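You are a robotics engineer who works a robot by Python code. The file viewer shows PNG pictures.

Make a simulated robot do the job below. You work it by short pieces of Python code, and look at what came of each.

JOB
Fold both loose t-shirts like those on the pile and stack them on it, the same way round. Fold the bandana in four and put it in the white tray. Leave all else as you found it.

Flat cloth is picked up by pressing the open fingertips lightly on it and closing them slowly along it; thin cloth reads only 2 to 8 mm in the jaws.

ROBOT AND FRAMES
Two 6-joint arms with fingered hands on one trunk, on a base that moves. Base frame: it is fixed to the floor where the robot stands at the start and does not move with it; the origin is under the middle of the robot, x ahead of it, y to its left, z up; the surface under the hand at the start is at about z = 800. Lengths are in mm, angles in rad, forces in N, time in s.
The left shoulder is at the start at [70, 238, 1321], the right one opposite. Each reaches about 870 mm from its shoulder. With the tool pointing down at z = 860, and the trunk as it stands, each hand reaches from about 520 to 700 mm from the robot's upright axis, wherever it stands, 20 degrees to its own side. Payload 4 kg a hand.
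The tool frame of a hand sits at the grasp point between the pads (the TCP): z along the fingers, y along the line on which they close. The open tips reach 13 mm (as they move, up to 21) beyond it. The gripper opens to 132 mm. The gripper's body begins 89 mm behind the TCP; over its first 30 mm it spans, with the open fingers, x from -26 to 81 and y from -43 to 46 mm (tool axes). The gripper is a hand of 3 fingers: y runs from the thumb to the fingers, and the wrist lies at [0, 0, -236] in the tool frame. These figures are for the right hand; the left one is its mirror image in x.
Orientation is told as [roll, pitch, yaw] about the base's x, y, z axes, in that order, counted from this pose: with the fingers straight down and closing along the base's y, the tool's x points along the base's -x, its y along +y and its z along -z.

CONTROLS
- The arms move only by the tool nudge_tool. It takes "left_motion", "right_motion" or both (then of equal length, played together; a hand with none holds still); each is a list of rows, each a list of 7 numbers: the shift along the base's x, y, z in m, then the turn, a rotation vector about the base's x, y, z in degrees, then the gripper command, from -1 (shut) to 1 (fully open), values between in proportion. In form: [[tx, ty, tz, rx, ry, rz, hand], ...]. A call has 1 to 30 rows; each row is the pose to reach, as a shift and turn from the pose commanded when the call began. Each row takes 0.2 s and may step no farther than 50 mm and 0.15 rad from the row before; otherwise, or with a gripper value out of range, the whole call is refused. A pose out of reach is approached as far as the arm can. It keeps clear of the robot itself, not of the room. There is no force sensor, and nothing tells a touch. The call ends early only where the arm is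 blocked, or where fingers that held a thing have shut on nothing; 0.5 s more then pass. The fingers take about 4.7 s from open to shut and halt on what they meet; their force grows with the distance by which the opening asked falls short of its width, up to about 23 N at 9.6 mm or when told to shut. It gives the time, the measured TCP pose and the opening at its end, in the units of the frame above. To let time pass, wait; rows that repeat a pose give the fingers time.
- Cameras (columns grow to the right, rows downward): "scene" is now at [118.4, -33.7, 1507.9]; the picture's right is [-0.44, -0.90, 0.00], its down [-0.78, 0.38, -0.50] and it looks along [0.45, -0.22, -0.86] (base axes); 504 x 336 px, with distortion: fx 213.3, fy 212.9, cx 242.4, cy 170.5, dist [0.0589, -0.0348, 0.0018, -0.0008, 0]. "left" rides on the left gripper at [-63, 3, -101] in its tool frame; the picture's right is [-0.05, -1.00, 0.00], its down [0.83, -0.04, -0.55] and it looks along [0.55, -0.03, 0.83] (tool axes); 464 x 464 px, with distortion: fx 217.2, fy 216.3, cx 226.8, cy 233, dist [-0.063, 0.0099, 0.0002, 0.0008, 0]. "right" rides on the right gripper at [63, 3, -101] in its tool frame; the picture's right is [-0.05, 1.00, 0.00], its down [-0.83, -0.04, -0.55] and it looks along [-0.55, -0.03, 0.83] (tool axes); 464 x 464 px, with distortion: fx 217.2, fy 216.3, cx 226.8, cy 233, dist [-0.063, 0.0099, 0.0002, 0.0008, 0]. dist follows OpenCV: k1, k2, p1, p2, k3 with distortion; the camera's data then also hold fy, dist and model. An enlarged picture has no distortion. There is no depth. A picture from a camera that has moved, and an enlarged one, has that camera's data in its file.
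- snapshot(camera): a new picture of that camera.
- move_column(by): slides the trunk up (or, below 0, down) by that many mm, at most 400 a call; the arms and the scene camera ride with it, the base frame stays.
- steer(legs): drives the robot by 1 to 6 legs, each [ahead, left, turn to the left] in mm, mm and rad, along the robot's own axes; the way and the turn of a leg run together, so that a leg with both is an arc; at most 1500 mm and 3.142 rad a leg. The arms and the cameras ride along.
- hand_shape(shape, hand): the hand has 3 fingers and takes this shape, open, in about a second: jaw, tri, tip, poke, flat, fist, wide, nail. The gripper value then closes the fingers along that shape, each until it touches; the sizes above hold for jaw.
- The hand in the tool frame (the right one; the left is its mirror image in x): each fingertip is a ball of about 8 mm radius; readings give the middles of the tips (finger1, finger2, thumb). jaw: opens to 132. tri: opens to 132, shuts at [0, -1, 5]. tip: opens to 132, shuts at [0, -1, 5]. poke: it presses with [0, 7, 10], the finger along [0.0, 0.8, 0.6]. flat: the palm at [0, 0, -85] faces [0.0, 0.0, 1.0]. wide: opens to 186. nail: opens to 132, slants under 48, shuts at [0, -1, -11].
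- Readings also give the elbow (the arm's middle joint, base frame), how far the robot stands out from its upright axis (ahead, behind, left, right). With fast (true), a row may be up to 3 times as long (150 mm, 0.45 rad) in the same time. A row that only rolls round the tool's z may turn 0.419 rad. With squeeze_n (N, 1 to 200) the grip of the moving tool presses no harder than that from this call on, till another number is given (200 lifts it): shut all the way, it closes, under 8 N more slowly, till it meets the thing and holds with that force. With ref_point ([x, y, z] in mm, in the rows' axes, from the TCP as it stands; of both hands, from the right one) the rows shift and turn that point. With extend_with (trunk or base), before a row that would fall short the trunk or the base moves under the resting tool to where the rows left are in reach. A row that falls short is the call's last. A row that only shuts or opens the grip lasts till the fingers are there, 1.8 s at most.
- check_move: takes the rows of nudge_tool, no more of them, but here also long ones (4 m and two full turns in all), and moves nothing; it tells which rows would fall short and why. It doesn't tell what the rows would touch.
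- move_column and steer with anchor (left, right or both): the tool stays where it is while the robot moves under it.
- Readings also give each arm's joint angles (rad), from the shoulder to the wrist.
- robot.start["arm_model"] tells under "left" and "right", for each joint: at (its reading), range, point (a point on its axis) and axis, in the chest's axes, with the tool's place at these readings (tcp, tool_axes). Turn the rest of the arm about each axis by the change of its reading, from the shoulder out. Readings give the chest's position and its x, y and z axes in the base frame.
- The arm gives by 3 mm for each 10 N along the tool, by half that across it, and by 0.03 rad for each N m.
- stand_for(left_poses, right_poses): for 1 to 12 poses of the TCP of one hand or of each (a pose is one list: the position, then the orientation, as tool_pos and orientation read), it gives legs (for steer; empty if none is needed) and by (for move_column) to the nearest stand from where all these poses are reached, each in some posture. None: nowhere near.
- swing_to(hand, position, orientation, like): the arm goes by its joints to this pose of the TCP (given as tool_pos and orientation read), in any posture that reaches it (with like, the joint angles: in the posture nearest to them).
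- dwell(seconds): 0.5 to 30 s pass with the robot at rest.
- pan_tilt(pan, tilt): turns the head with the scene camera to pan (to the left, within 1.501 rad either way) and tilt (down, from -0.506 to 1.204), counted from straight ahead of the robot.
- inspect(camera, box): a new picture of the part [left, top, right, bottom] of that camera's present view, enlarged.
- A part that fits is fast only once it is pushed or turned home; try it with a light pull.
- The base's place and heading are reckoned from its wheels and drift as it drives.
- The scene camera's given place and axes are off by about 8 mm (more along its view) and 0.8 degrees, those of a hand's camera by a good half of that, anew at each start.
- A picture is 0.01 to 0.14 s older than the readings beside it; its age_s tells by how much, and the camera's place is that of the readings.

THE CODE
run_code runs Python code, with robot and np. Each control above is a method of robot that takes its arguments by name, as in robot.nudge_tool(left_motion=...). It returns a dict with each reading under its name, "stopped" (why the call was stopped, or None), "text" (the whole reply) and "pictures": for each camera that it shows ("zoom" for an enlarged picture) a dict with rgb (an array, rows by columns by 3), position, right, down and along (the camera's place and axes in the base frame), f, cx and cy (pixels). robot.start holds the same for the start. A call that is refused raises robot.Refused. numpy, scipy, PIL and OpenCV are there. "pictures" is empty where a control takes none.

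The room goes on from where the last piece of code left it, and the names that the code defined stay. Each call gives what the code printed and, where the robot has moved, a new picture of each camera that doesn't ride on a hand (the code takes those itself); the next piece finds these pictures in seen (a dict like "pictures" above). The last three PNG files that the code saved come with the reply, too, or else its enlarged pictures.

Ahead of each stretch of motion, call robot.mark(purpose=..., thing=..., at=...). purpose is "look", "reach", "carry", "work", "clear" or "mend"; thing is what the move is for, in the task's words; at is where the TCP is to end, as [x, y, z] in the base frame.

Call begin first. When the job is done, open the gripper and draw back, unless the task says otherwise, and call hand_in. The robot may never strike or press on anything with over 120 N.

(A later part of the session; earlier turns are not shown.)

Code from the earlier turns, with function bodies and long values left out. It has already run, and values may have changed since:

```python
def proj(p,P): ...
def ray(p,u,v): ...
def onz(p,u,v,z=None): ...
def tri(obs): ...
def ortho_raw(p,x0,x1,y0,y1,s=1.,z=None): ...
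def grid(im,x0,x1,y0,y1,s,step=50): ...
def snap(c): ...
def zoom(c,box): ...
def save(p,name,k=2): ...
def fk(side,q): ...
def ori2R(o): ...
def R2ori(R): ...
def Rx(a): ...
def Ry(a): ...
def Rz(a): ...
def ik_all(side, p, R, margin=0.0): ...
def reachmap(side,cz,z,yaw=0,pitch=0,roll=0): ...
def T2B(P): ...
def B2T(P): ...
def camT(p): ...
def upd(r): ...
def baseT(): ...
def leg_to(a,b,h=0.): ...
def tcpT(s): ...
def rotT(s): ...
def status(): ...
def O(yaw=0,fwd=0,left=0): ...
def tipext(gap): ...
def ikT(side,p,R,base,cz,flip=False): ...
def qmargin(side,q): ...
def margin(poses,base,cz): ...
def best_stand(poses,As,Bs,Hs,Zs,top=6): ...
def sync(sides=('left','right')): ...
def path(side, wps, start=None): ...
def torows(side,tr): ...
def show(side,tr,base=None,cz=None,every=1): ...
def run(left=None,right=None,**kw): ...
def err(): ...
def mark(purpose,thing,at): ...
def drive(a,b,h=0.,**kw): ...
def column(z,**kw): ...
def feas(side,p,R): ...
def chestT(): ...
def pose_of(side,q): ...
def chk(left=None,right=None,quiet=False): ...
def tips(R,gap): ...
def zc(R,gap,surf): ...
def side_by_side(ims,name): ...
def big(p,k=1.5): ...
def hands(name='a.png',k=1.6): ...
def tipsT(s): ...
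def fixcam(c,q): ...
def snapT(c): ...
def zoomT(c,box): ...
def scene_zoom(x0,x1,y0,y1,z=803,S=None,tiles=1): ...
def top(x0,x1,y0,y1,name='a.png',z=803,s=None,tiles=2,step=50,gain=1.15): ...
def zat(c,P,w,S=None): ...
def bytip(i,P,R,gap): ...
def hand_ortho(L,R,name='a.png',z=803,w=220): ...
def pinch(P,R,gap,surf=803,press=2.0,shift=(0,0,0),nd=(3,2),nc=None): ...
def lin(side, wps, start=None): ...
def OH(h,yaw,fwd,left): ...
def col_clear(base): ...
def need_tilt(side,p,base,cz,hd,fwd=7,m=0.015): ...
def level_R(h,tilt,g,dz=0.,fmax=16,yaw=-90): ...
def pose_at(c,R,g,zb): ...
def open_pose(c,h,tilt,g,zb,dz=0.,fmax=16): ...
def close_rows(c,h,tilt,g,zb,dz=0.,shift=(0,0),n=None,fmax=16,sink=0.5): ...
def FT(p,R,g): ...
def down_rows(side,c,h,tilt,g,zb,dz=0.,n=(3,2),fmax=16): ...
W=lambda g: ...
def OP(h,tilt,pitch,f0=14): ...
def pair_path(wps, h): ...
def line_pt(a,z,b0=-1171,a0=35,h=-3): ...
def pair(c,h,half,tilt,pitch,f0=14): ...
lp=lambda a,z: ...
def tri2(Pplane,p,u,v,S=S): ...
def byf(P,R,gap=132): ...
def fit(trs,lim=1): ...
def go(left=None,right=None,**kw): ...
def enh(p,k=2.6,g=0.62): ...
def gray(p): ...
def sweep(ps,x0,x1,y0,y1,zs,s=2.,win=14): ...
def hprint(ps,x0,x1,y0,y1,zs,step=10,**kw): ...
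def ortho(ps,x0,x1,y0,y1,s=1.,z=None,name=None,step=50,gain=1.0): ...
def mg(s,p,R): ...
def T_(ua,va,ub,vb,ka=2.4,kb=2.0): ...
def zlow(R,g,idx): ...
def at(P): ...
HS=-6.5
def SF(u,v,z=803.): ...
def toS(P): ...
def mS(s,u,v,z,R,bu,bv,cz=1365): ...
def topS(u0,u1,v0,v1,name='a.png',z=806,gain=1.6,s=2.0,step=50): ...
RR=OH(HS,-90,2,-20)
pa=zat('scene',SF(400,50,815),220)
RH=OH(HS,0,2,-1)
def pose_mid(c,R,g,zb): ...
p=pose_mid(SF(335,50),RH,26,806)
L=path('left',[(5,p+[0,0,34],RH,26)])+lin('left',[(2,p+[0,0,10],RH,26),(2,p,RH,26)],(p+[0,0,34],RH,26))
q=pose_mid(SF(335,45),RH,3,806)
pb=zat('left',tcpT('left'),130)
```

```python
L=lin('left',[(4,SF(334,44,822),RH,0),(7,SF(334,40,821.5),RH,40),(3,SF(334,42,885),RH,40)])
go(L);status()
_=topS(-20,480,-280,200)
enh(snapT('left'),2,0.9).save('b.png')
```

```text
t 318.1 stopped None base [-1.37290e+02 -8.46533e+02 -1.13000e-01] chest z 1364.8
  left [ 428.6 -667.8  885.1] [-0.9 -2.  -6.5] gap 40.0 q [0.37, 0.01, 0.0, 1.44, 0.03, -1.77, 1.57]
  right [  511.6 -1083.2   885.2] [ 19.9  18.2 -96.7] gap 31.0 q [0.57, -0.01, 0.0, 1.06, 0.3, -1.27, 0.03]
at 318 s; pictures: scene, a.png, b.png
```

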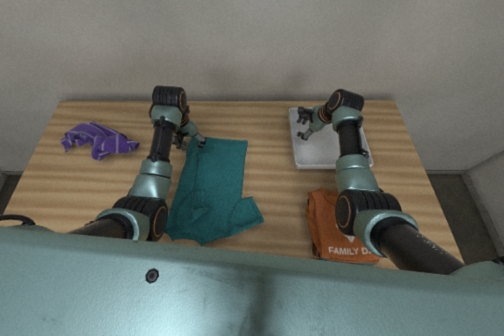

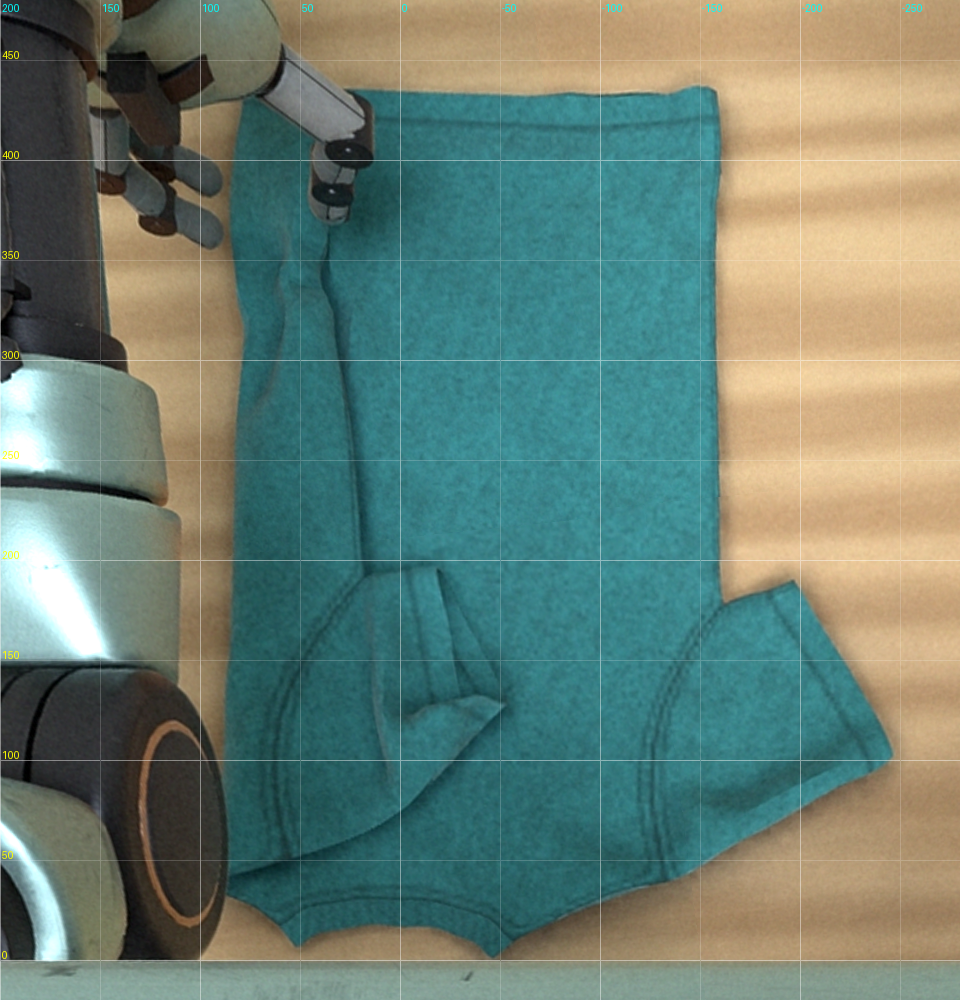

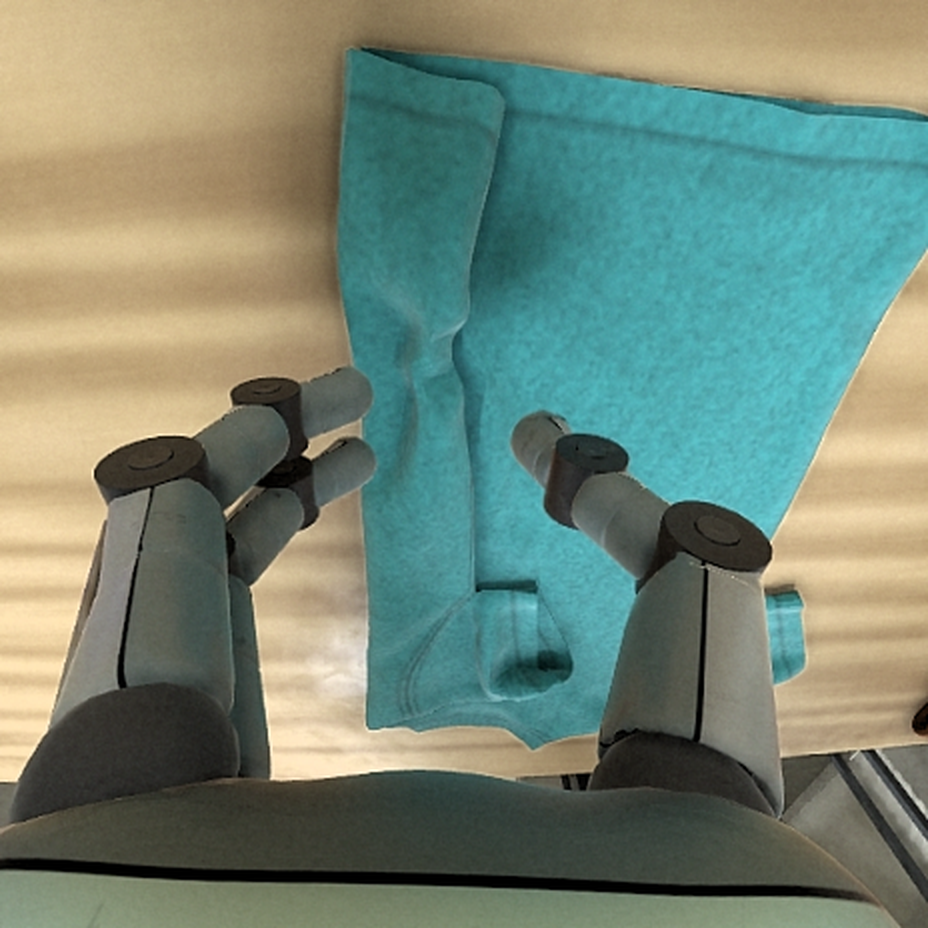

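```python
mark('reach','teal t-shirt: right sleeve',SF(113,-201,814))
go(path('left',[(4,SF(320,40,945),OH(HS,-25,4,-6),36)]))
B=SF(-205,178);drive(B[0],B[1],np.radians(HS));status()
RP=OH(HS,-180+29.4,0,0)
print(tips(RP,32).round(1))
R=path('right',[(6,SF(290,-110,915),OH(HS,-120,10,8),32),(6,SF(113,-201,880),RP,32)])
show('right',R,every=0);go(None,R);status()
_=topS(-20,480,-280,200)
pb=zat('right',SF(125,-200,805),220);enh(pb,2,0.9).save('b.png')
print(toS(baseT()))
```

```text
t 322.3 stopped None base [-8.46080e+01 -4.55945e+02 -1.09000e-01] chest z 1364.8
  left [ 459.9 -276.4  944.7] [ -3.9  -6.1 -30.9] gap 37.4 q [0.35, 0.07, 0.0, 1.66, 0.19, -1.93, 1.19]
  right [ 557.2 -691.5  885.4] [ 19.9  18.1 -96.6] gap 31.0 q [0.57, -0.01, 0.0, 1.06, 0.3, -1.27, 0.03]
[[ 20.4 -17.4  -5. ]
 [ -1.7 -26.8  -5. ]
 [ -9.7  23.   -4. ]]
right min margin 0.203 at 0 of 12
t 325.3 stopped None base [-8.46310e+01 -4.55848e+02 -1.09000e-01] chest z 1364.8
  left [ 460.  -277.8  945. ] [ -3.8  -6.  -30.9] gap 37.4 q [0.35, 0.07, 0.0, 1.65, 0.19, -1.93, 1.19]
  right [ 181.3 -885.4  880.2] [ 1.000e-01  3.000e-01 -1.571e+02] gap 31.0 q [-0.43, 0.92, 0.0, 2.05, 0.81, -1.45, 1.44]
[-2.000e+02  1.948e+02 -1.000e-01]
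at 325 s; pictures: scene, a.png, b.png
```

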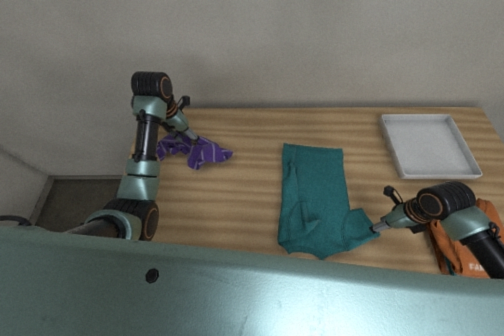

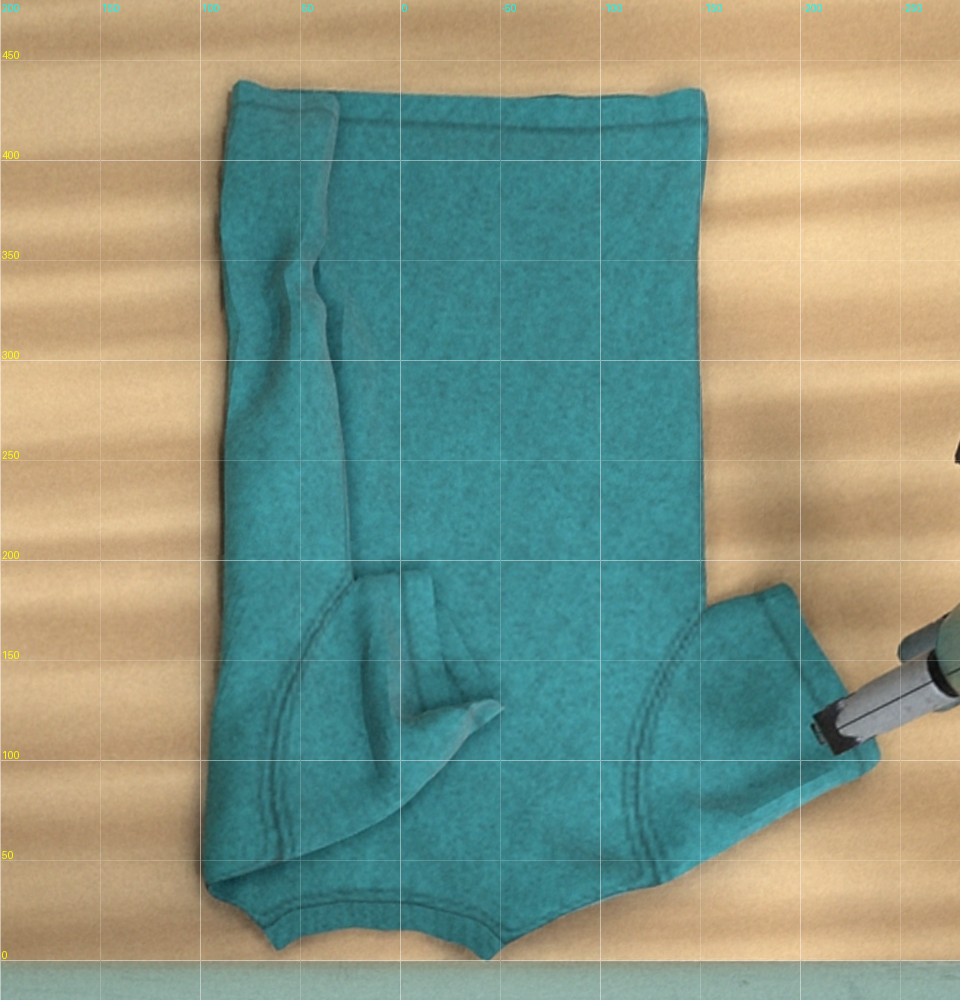

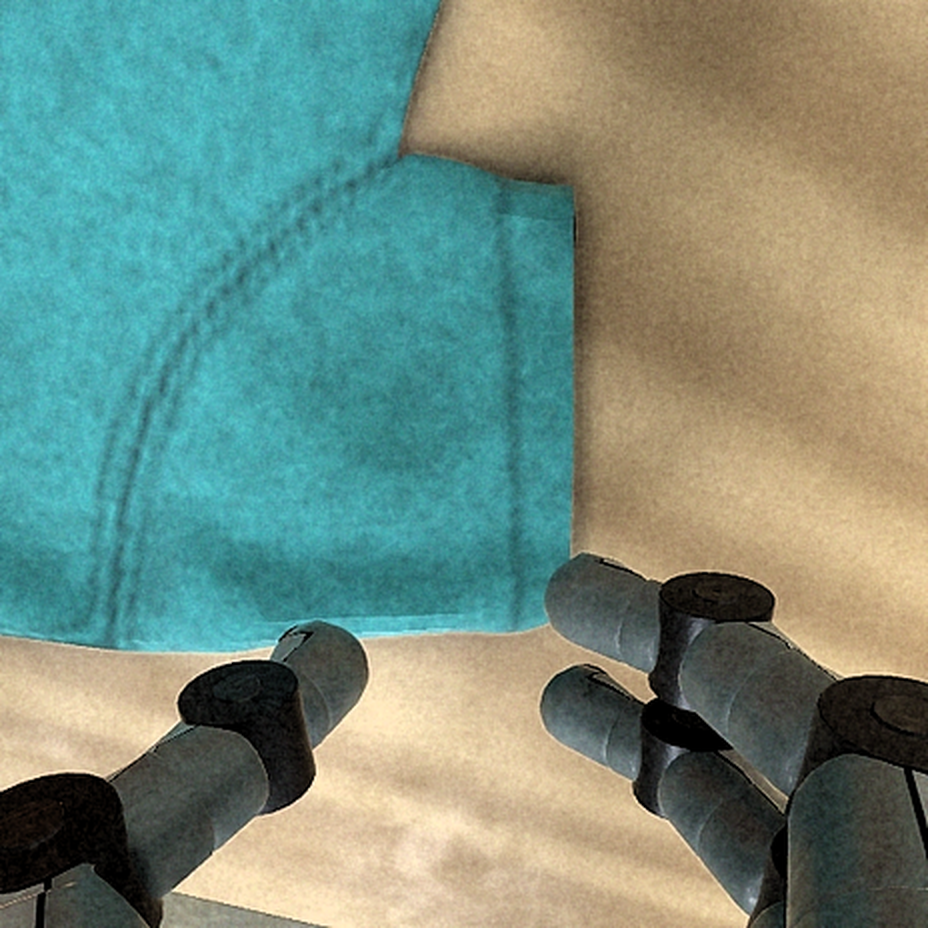

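```python
OS=SF(0,7)[:2]
for n,(u,v) in (('A',(574,187)),('mid',(574,420)),('B',(560,622)),('armpit',(402,153))):
    print(n,toS(onz(pb,u/2,v/2,805)),toS(onz(pb,u/2,v/2,812)))
```

```text
A [ 189.4 -199.1  805. ] [ 188.6 -198.3  812. ]
mid [ 150.7 -223.8  805. ] [ 151.4 -221.9  812. ]
B [ 102.2 -249.9  805. ] [ 104.9 -247.   812. ]
armpit [ 178.7 -165.1  805. ] [ 178.3 -165.7  812. ]
at 325 s; pictures: none, as the robot has not moved
```

```python
c=SF(116,-203)
p=pose_mid(c,RP,32,801);q=pose_mid(c,RP,3,801)
R=lin('right',[(3,p+[0,0,12],RP,32),(3,p,RP,32)])
go(None,R);err()
go(None,lin('right',[(8,q+[0,0,-0.5],RP,0),(1,None,None,0)]));status();err()
pb=zat('right',tcpT('right'),150);enh(pb,1.8,0.9).save('b.png')
```

```text
left meas-cmd [-0.7 -1.1  0.6] tips [[-11.6, 26.2, 6.0], [11.7, 25.9, 4.9], [-0.4, -26.7, 3.9]] gap 37.4
  right meas-cmd [-0.8 -1.   2. ] tips [[12.4, 24.1, 4.6], [-12.4, 24.1, 5.3], [0.2, -24.7, 4.0]] gap 31.3
t 329.3 stopped None base [-8.46310e+01 -4.55848e+02 -1.09000e-01] chest z 1364.8
  left [ 459.6 -277.7  945.1] [ -3.8  -6.1 -30.9] gap 37.4 q [0.35, 0.07, 0.0, 1.65, 0.19, -1.93, 1.19]
  right [ 184.6 -881.6  814.4] [ 1.000e-01  3.000e-01 -1.571e+02] gap 6.5 q [-0.36, 0.65, 0.0, 1.86, 0.6, -1.44, 1.24]
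  left meas-cmd [-0.3 -1.3  0.4] tips [[-11.6, 26.2, 6.0], [11.7, 25.9, 4.9], [-0.4, -26.7, 3.9]] gap 37.4
  right meas-cmd [-0.7 -1.2  0.9] tips [[12.3, 5.5, 2.9], [-11.7, 7.1, 2.8], [0.0, -4.9, 0.8]] gap 6.5
at 329 s; pictures: scene, b.png
```

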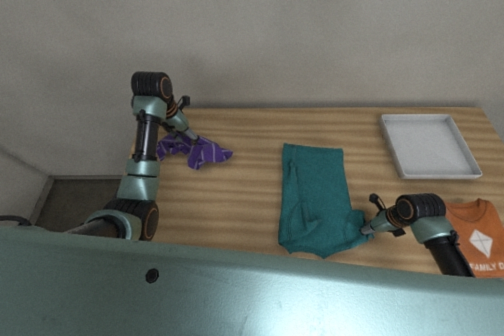

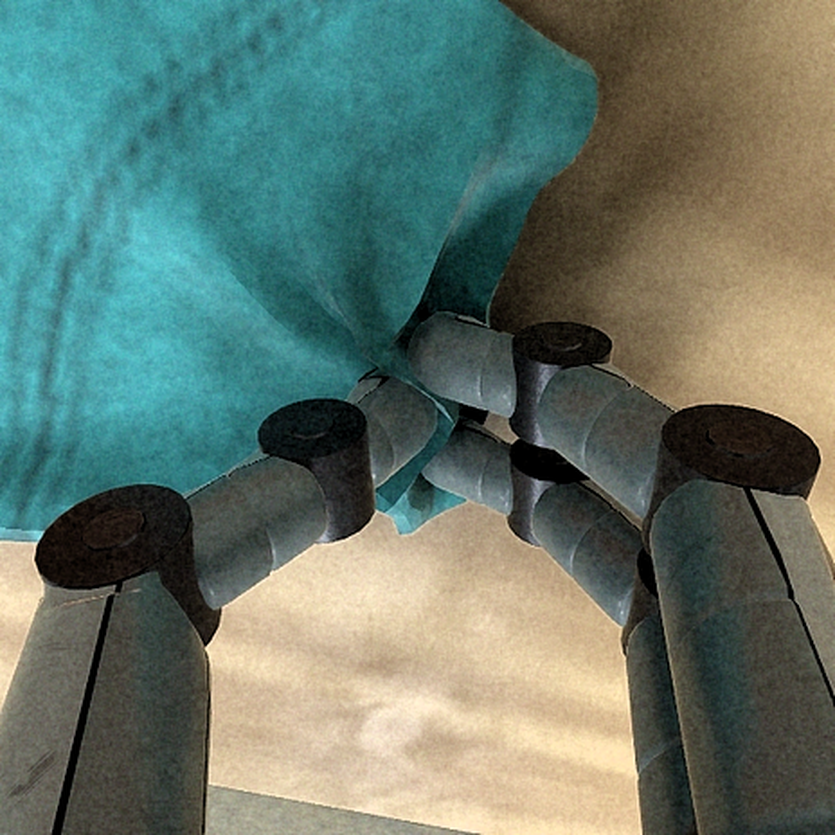

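```python
mark('work','teal t-shirt: fold right side in',SF(116,10,832))
R=path('right',[(3,SF(116,-183,858),OH(HS,-155,0,0),0),(3,SF(116,-135,900),OH(HS,-168,0,3),0),(3,SF(116,-82,912),OH(HS,-182,0,8),0),(2,SF(116,-45,901),OH(HS,-192,0,12),0)])
show('right',R,every=0);go(None,R);status()
_=topS(-20,480,-280,200)
enh(snapT('right'),2,0.9).save('b.png')
```

```text
right min margin 0.165 at 9 of 11
t 332.8 stopped None base [-8.46310e+01 -4.55848e+02 -1.09000e-01] chest z 1364.8
  left [ 459.8 -277.4  945.1] [ -3.9  -6.1 -30.9] gap 37.4 q [0.35, 0.07, 0.0, 1.65, 0.19, -1.93, 1.19]
  right [ 203.3 -724.5  901.8] [-11.7  -2.6 161.9] gap 4.3 q [-0.28, 0.3, 0.0, 2.2, 0.52, -1.84, 2.03]
at 333 s; pictures: scene, a.png, b.png
```

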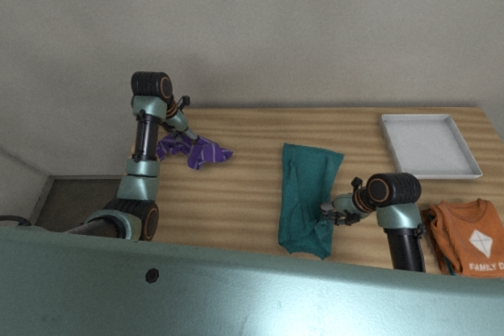

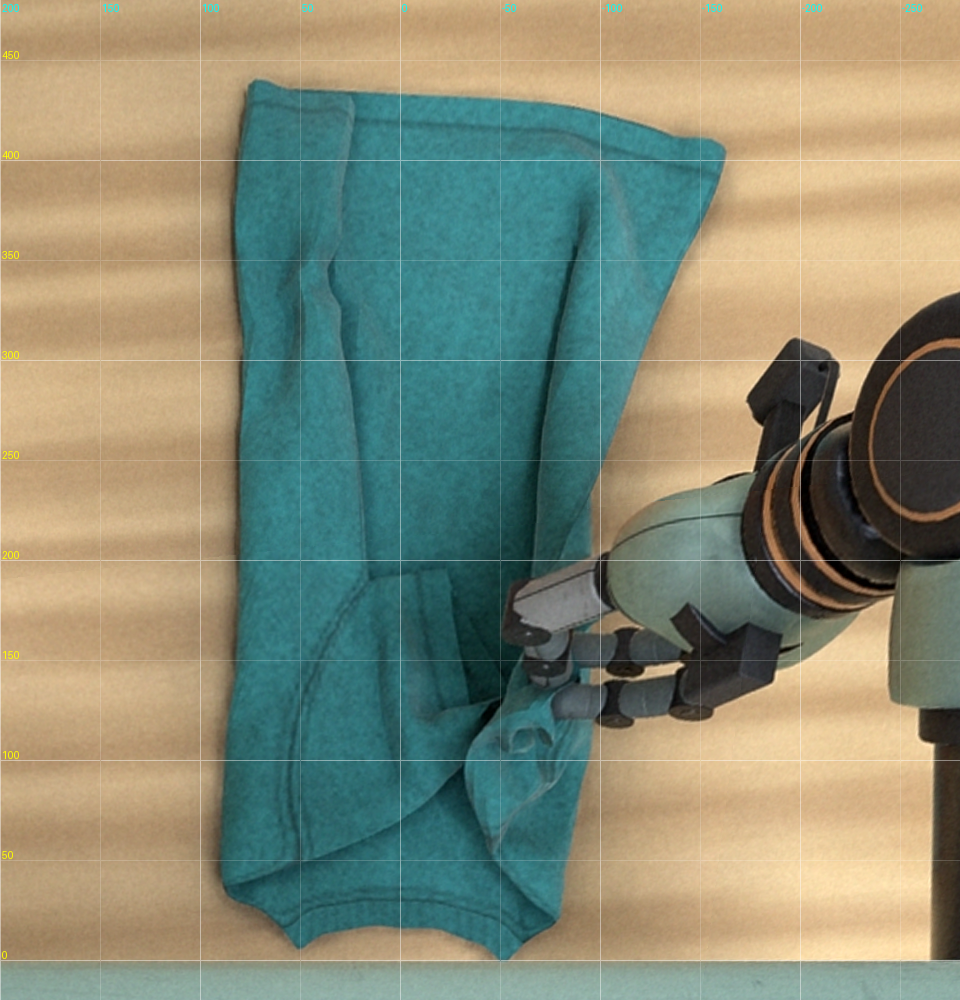

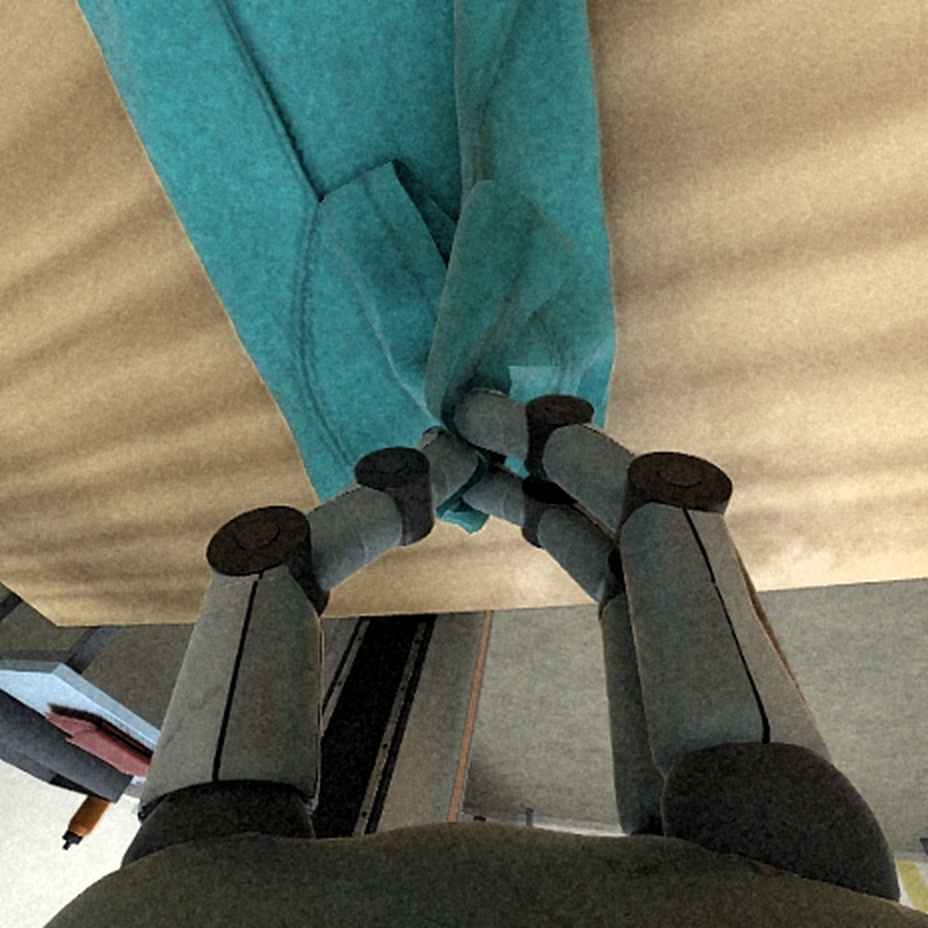

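```python
R=path('right',[(3,SF(118,-6,872),OH(HS,-198,0,16),0),(3,SF(119,15,836),OH(HS,-202,0,18),0)])
show('right',R,every=0);go(None,R);status()
_=topS(-20,480,-280,200)
enh(snapT('right'),2,0.9).save('b.png')
```

```text
right min margin 0.174 at 0 of 6
t 334.6 stopped None base [-8.46310e+01 -4.55848e+02 -1.09000e-01] chest z 1364.8
  left [ 459.7 -277.3  945. ] [ -3.9  -6.1 -30.9] gap 37.4 q [0.35, 0.07, 0.0, 1.65, 0.19, -1.93, 1.19]
  right [ 212.6 -664.8  836.1] [-16.7  -6.8 152.5] gap 4.3 q [-0.3, 0.05, 0.0, 2.0, 0.36, -1.69, 2.02]
at 335 s; pictures: scene, a.png, b.png
```

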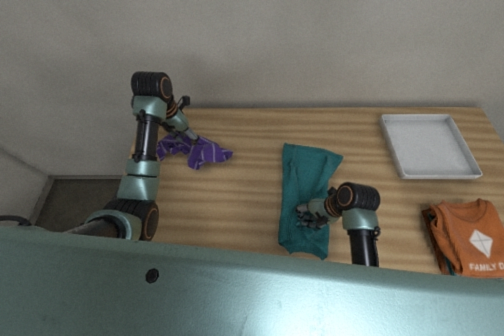

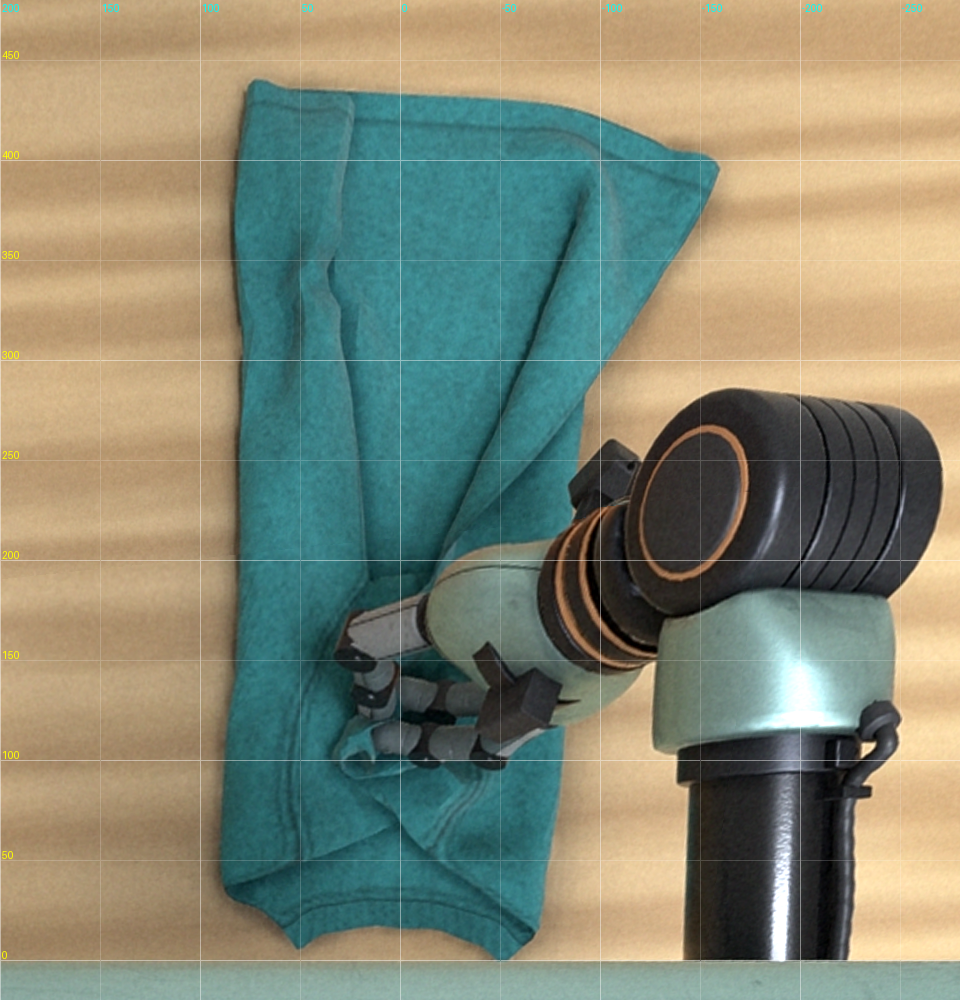

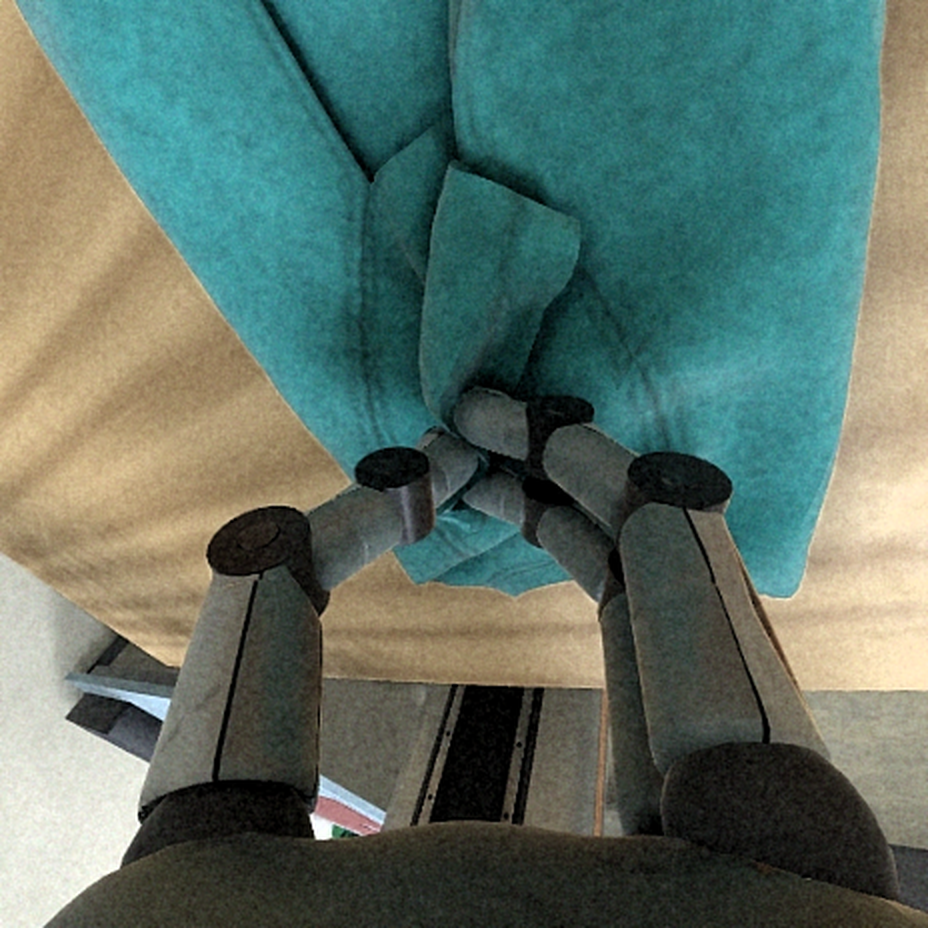

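```python
RS=OH(HS,-195,0,22);t=tips(RS,48);print(t.round(1));i0=int(np.argmin(t[:2,2]));Fm=t[:2].mean(0)
def atF(u,v,z,R=RS,g=48):
    t=tips(R,g);P=SF(u,v,z);return np.array([P[0]-t[:2,0].mean(),P[1]-t[:2,1].mean(),z-t[:2,2].min()])
RS2=OH(HS,-190,0,28)
R=lin('right',[(7,atF(122,-18,826),RS,48),(2,atF(132,-16,821),RS,48),(6,atF(140,52,823,RS2),RS2,48),(3,atF(175,40,880,RS2),RS2,44)])
show('right',R,every=4)
mark('work','teal t-shirt: smooth the right sleeve',R[-4][0])
go(None,R)
RQ=OH(HS,-180,10,0)
mark('reach','teal t-shirt: right hem corner',SF(392,-128,815))
R=path('right',[(5,SF(290,-60,900),OH(HS,-185,5,10),36),(5,SF(395,-128,878),RQ,32)])
show('right',R,every=0);go(None,R);status()
_=topS(-20,480,-280,200)
pb=zat('right',SF(385,-120,805),240);enh(pb,2,0.9).save('b.png')
```

```text
[[ -0.1 -29.8 -17.4]
 [-22.5 -21.5 -15.1]
 [ 12.   29.9   8.2]]
r 0 [ 214. -665.  837.] step 2 0.02 gap 7 m 0.23 [-0.3, 0.06, 0.0, 1.99, 0.38, -1.68, 2.0]
r 4 [ 220. -669.  841.] step 2 0.02 gap 34 m 0.28 [-0.28, 0.11, 0.0, 1.98, 0.47, -1.67, 1.96]
r 8 [ 233. -670.  838.] step 6 0.00 gap 48 m 0.29 [-0.24, 0.12, 0.0, 1.93, 0.5, -1.66, 1.92]
r 12 [ 242. -626.  842.] step 11 0.02 gap 48 m 0.17 [-0.22, -0.0, 0.0, 1.91, 0.45, -1.67, 1.83]
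r 16 [ 268. -615.  881.] step 23 0.00 gap 45 m 0.14 [-0.13, -0.03, 0.0, 1.94, 0.47, -1.78, 1.85]
r 17 [ 280. -620.  900.] step 23 0.00 gap 44 m 0.16 [-0.09, -0.01, 0.0, 1.96, 0.49, -1.84, 1.89]
right min margin 0.107 at 14 of 18
right min margin 0.173 at 0 of 10
t 341.3 stopped None base [-8.45340e+01 -4.55825e+02 -1.09000e-01] chest z 1364.8
  left [ 459.5 -277.5  945.2] [ -3.8  -6.1 -30.9] gap 37.4 q [0.35, 0.07, 0.0, 1.66, 0.19, -1.93, 1.19]
  right [ 470.9 -838.1  878.7] [1.000e-01 9.900e+00 1.737e+02] gap 31.3 q [0.47, 0.18, 0.0, 1.24, 0.17, -1.54, 1.51]
at 341 s; pictures: scene, a.png, b.png
```

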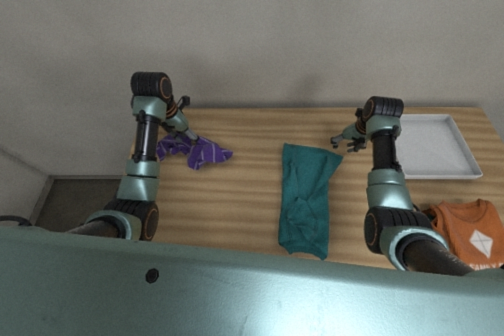

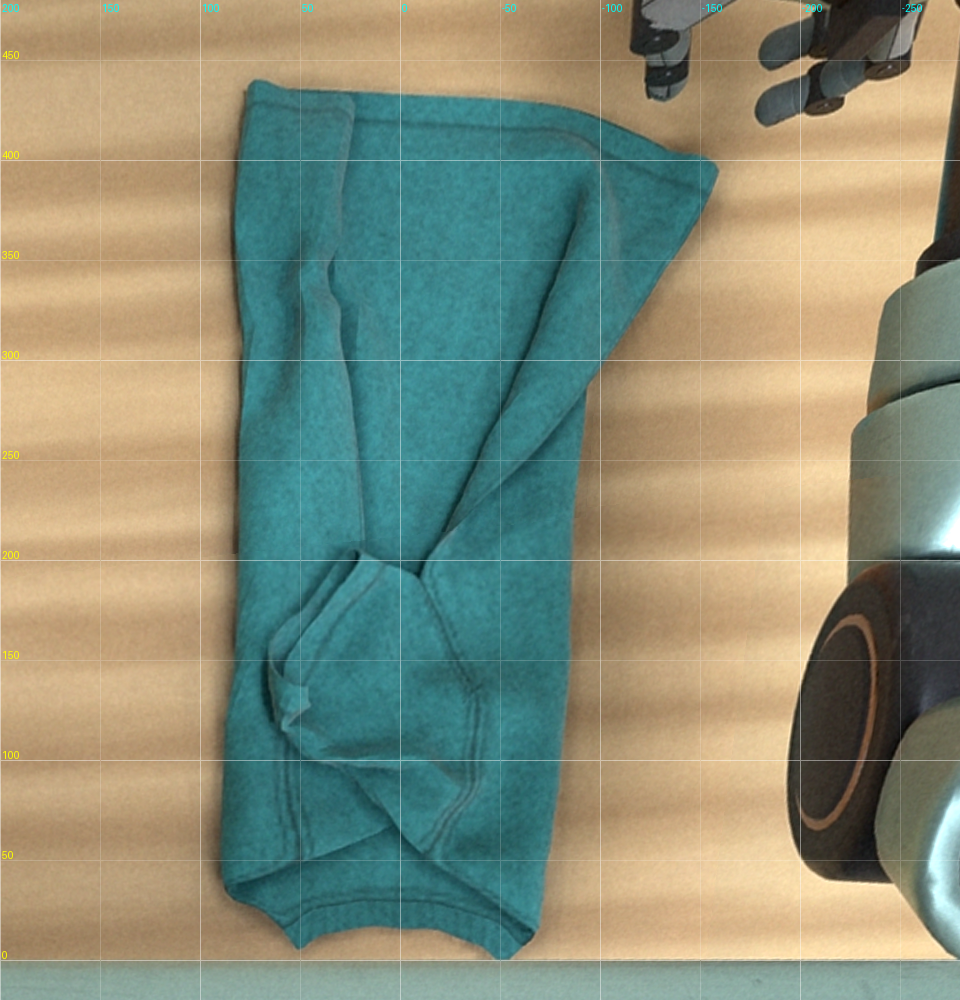

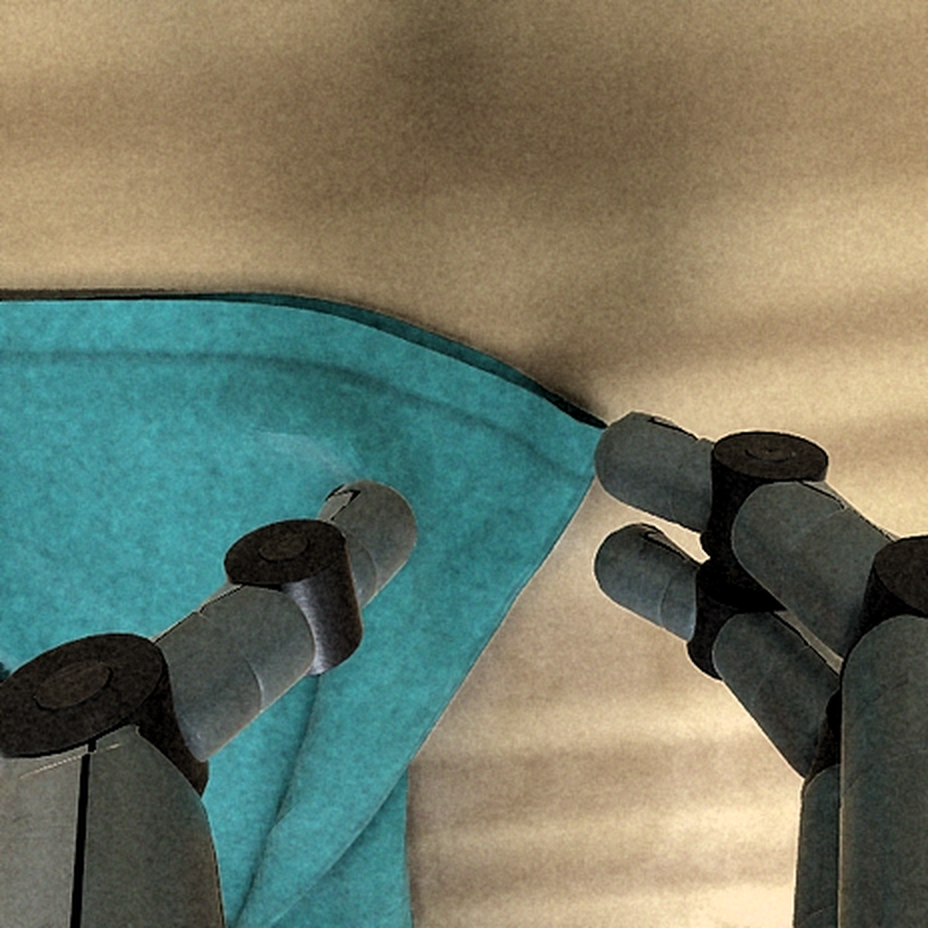

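```python
for n,(u,v) in (('corner',(606,430)),('side',(520,595)),('side2',(410,765)),('hem',(480,355))):
    print(n,toS(onz(pb,u/2,v/2,804)))
E0=toS(onz(pb,606/2,430/2,804))[:2];E1=toS(onz(pb,520/2,595/2,804))[:2]
e=(E1-E0)/np.linalg.norm(E1-E0);n=np.array([e[1],-e[0]]);print(e,n)
yaw=-180-np.degrees(np.arctan2(n[0],n[1]))
RP=OH(HS,yaw,0,0)@Rx(np.radians(0))
# tip the hand so the thumb stands 2 mm higher than the fingers
for dl in (2.5,-2.5):
    Rt=RP@Rx(np.radians(dl));t=tips(Rt,22)
    if t[2,2]>t[0,2]+1.5: RP2=Rt
t=tips(RP2,22);print(yaw,t.round(1))
Fc=E0+26*e-6*n
p=SF(Fc[0],Fc[1],799.6+8)-t[:2].mean(0)
Tw=p+t[2]
t3=tips(RP2,3);q=Tw-t3[2]-Rz(np.radians(HS))@np.array([n[0],n[1],0])*3;q[2]=p[2]-0.3
print(toS(p),toS(Tw),toS(q))
R=lin('right',[(4,p+[0,0,14],RP2,22),(3,p,RP2,22)]);show('right',R,every=0)
go(None,R);err()
pb2=zat('right',tcpT('right'),130);enh(pb2,1.6,0.9).save('b.png')
go(None,lin('right',[(6,q,RP2,0),(1,None,None,0)]));status();err()
pb2=zat('right',tcpT('right'),130);enh(pb2,1.6,0.9).save('c.png')
```

```text
corner [ 394.7 -157.6  804. ]
side [ 345.8 -133.   804. ]
side2 [283.3 -94.2 804. ]
hem [ 415.9 -124.9  804. ]
[-0.8933284   0.44940447] [0.44940447 0.8933284 ]
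-206.70548172801531 [[ -0.2 -22.3  -5.8]
 [-20.3  -9.1  -5.8]
 [ 11.   16.9  -3.1]]
[ 377.2 -134.5  813.4] [ 386.3 -116.5  810.3] [ 380.1 -128.7  813.1]
right min margin 0.307 at 6 of 7
  left meas-cmd [-0.8 -0.7  0.5] tips [[-11.6, 26.2, 6.0], [11.7, 25.9, 4.9], [-0.4, -26.7, 3.9]] gap 37.4
  right meas-cmd [ 0.7 -1.5  1.7] tips [[11.7, 17.6, 5.1], [-11.3, 18.2, 5.4], [-0.2, -19.1, 3.6]] gap 21.2
t 344.6 stopped None base [-8.46310e+01 -4.55848e+02 -1.09000e-01] chest z 1364.8
  left [ 459.7 -277.5  945.1] [ -3.8  -6.1 -30.9] gap 37.4 q [0.35, 0.07, 0.0, 1.66, 0.19, -1.93, 1.19]
  right [ 456.  -837.5  813.5] [-2.500e+00 -1.000e-01  1.467e+02] gap 7.2 q [0.58, 0.17, 0.0, 0.86, 0.18, -1.44, 1.93]
  left meas-cmd [-0.3 -1.1  0.4] tips [[-11.6, 26.2, 6.0], [11.7, 25.9, 4.9], [-0.4, -26.7, 3.9]] gap 37.4
  right meas-cmd [ 0.1 -1.5  0.4] tips [[11.7, 6.2, 2.5], [-11.7, 7.3, 3.1], [0.0, -5.0, -0.1]] gap 7.2
at 345 s; pictures: scene, b.png, c.png
```

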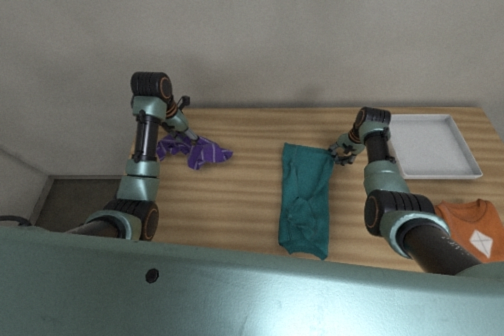

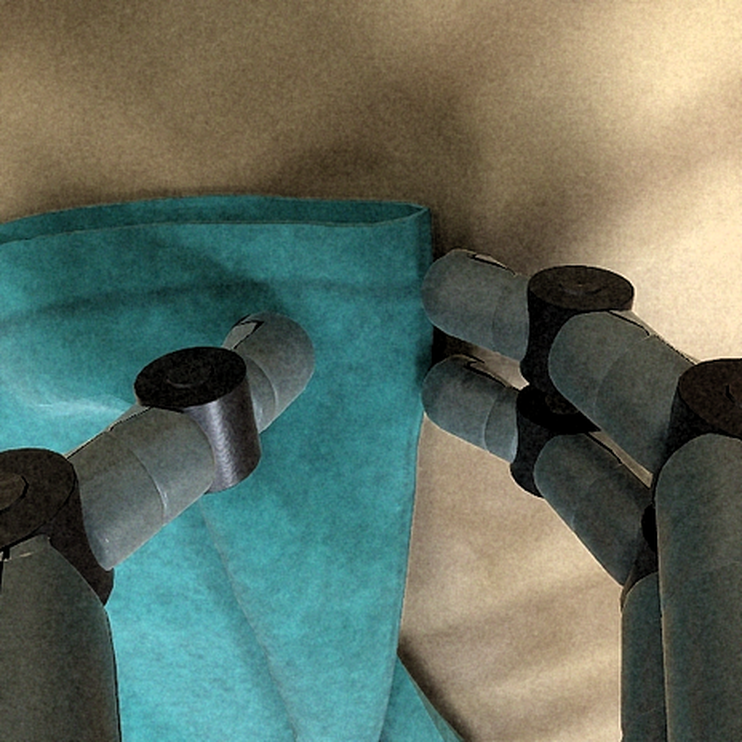

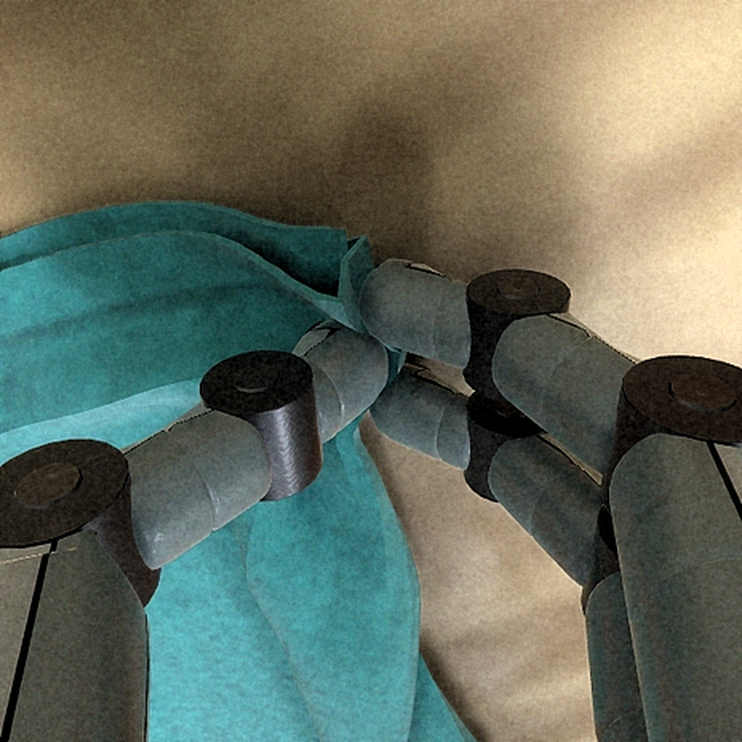

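```python
mark('work','teal t-shirt: fold right hem corner in',SF(413,-33,823))
R=path('right',[(3,SF(386,-118,843),OH(HS,-203,4,0),0),(3,SF(402,-80,860),OH(HS,-192,6,3),0),(3,SF(411,-46,846),OH(HS,-183,8,8),0),(2,SF(413,-32,824),OH(HS,-180,8,10),0)])
show('right',R,every=0);go(None,R);status()
_=topS(-20,480,-200,200)
pb2=zat('right',SF(380,-40,810),260);enh(pb2,1.8,0.9).save('b.png')
```

```text
right min margin 0.216 at 10 of 11
t 347.4 stopped None base [-8.46310e+01 -4.55848e+02 -1.09000e-01] chest z 1364.8
  left [ 459.6 -277.3  945.1] [ -3.9  -6.1 -30.9] gap 37.4 q [0.35, 0.07, 0.0, 1.66, 0.19, -1.93, 1.19]
  right [ 499.8 -744.2  824.4] [-10.1   8.  172. ] gap 6.5 q [0.57, 0.05, 0.0, 0.92, 0.22, -1.35, 1.53]
at 347 s; pictures: scene, a.png, b.png
```

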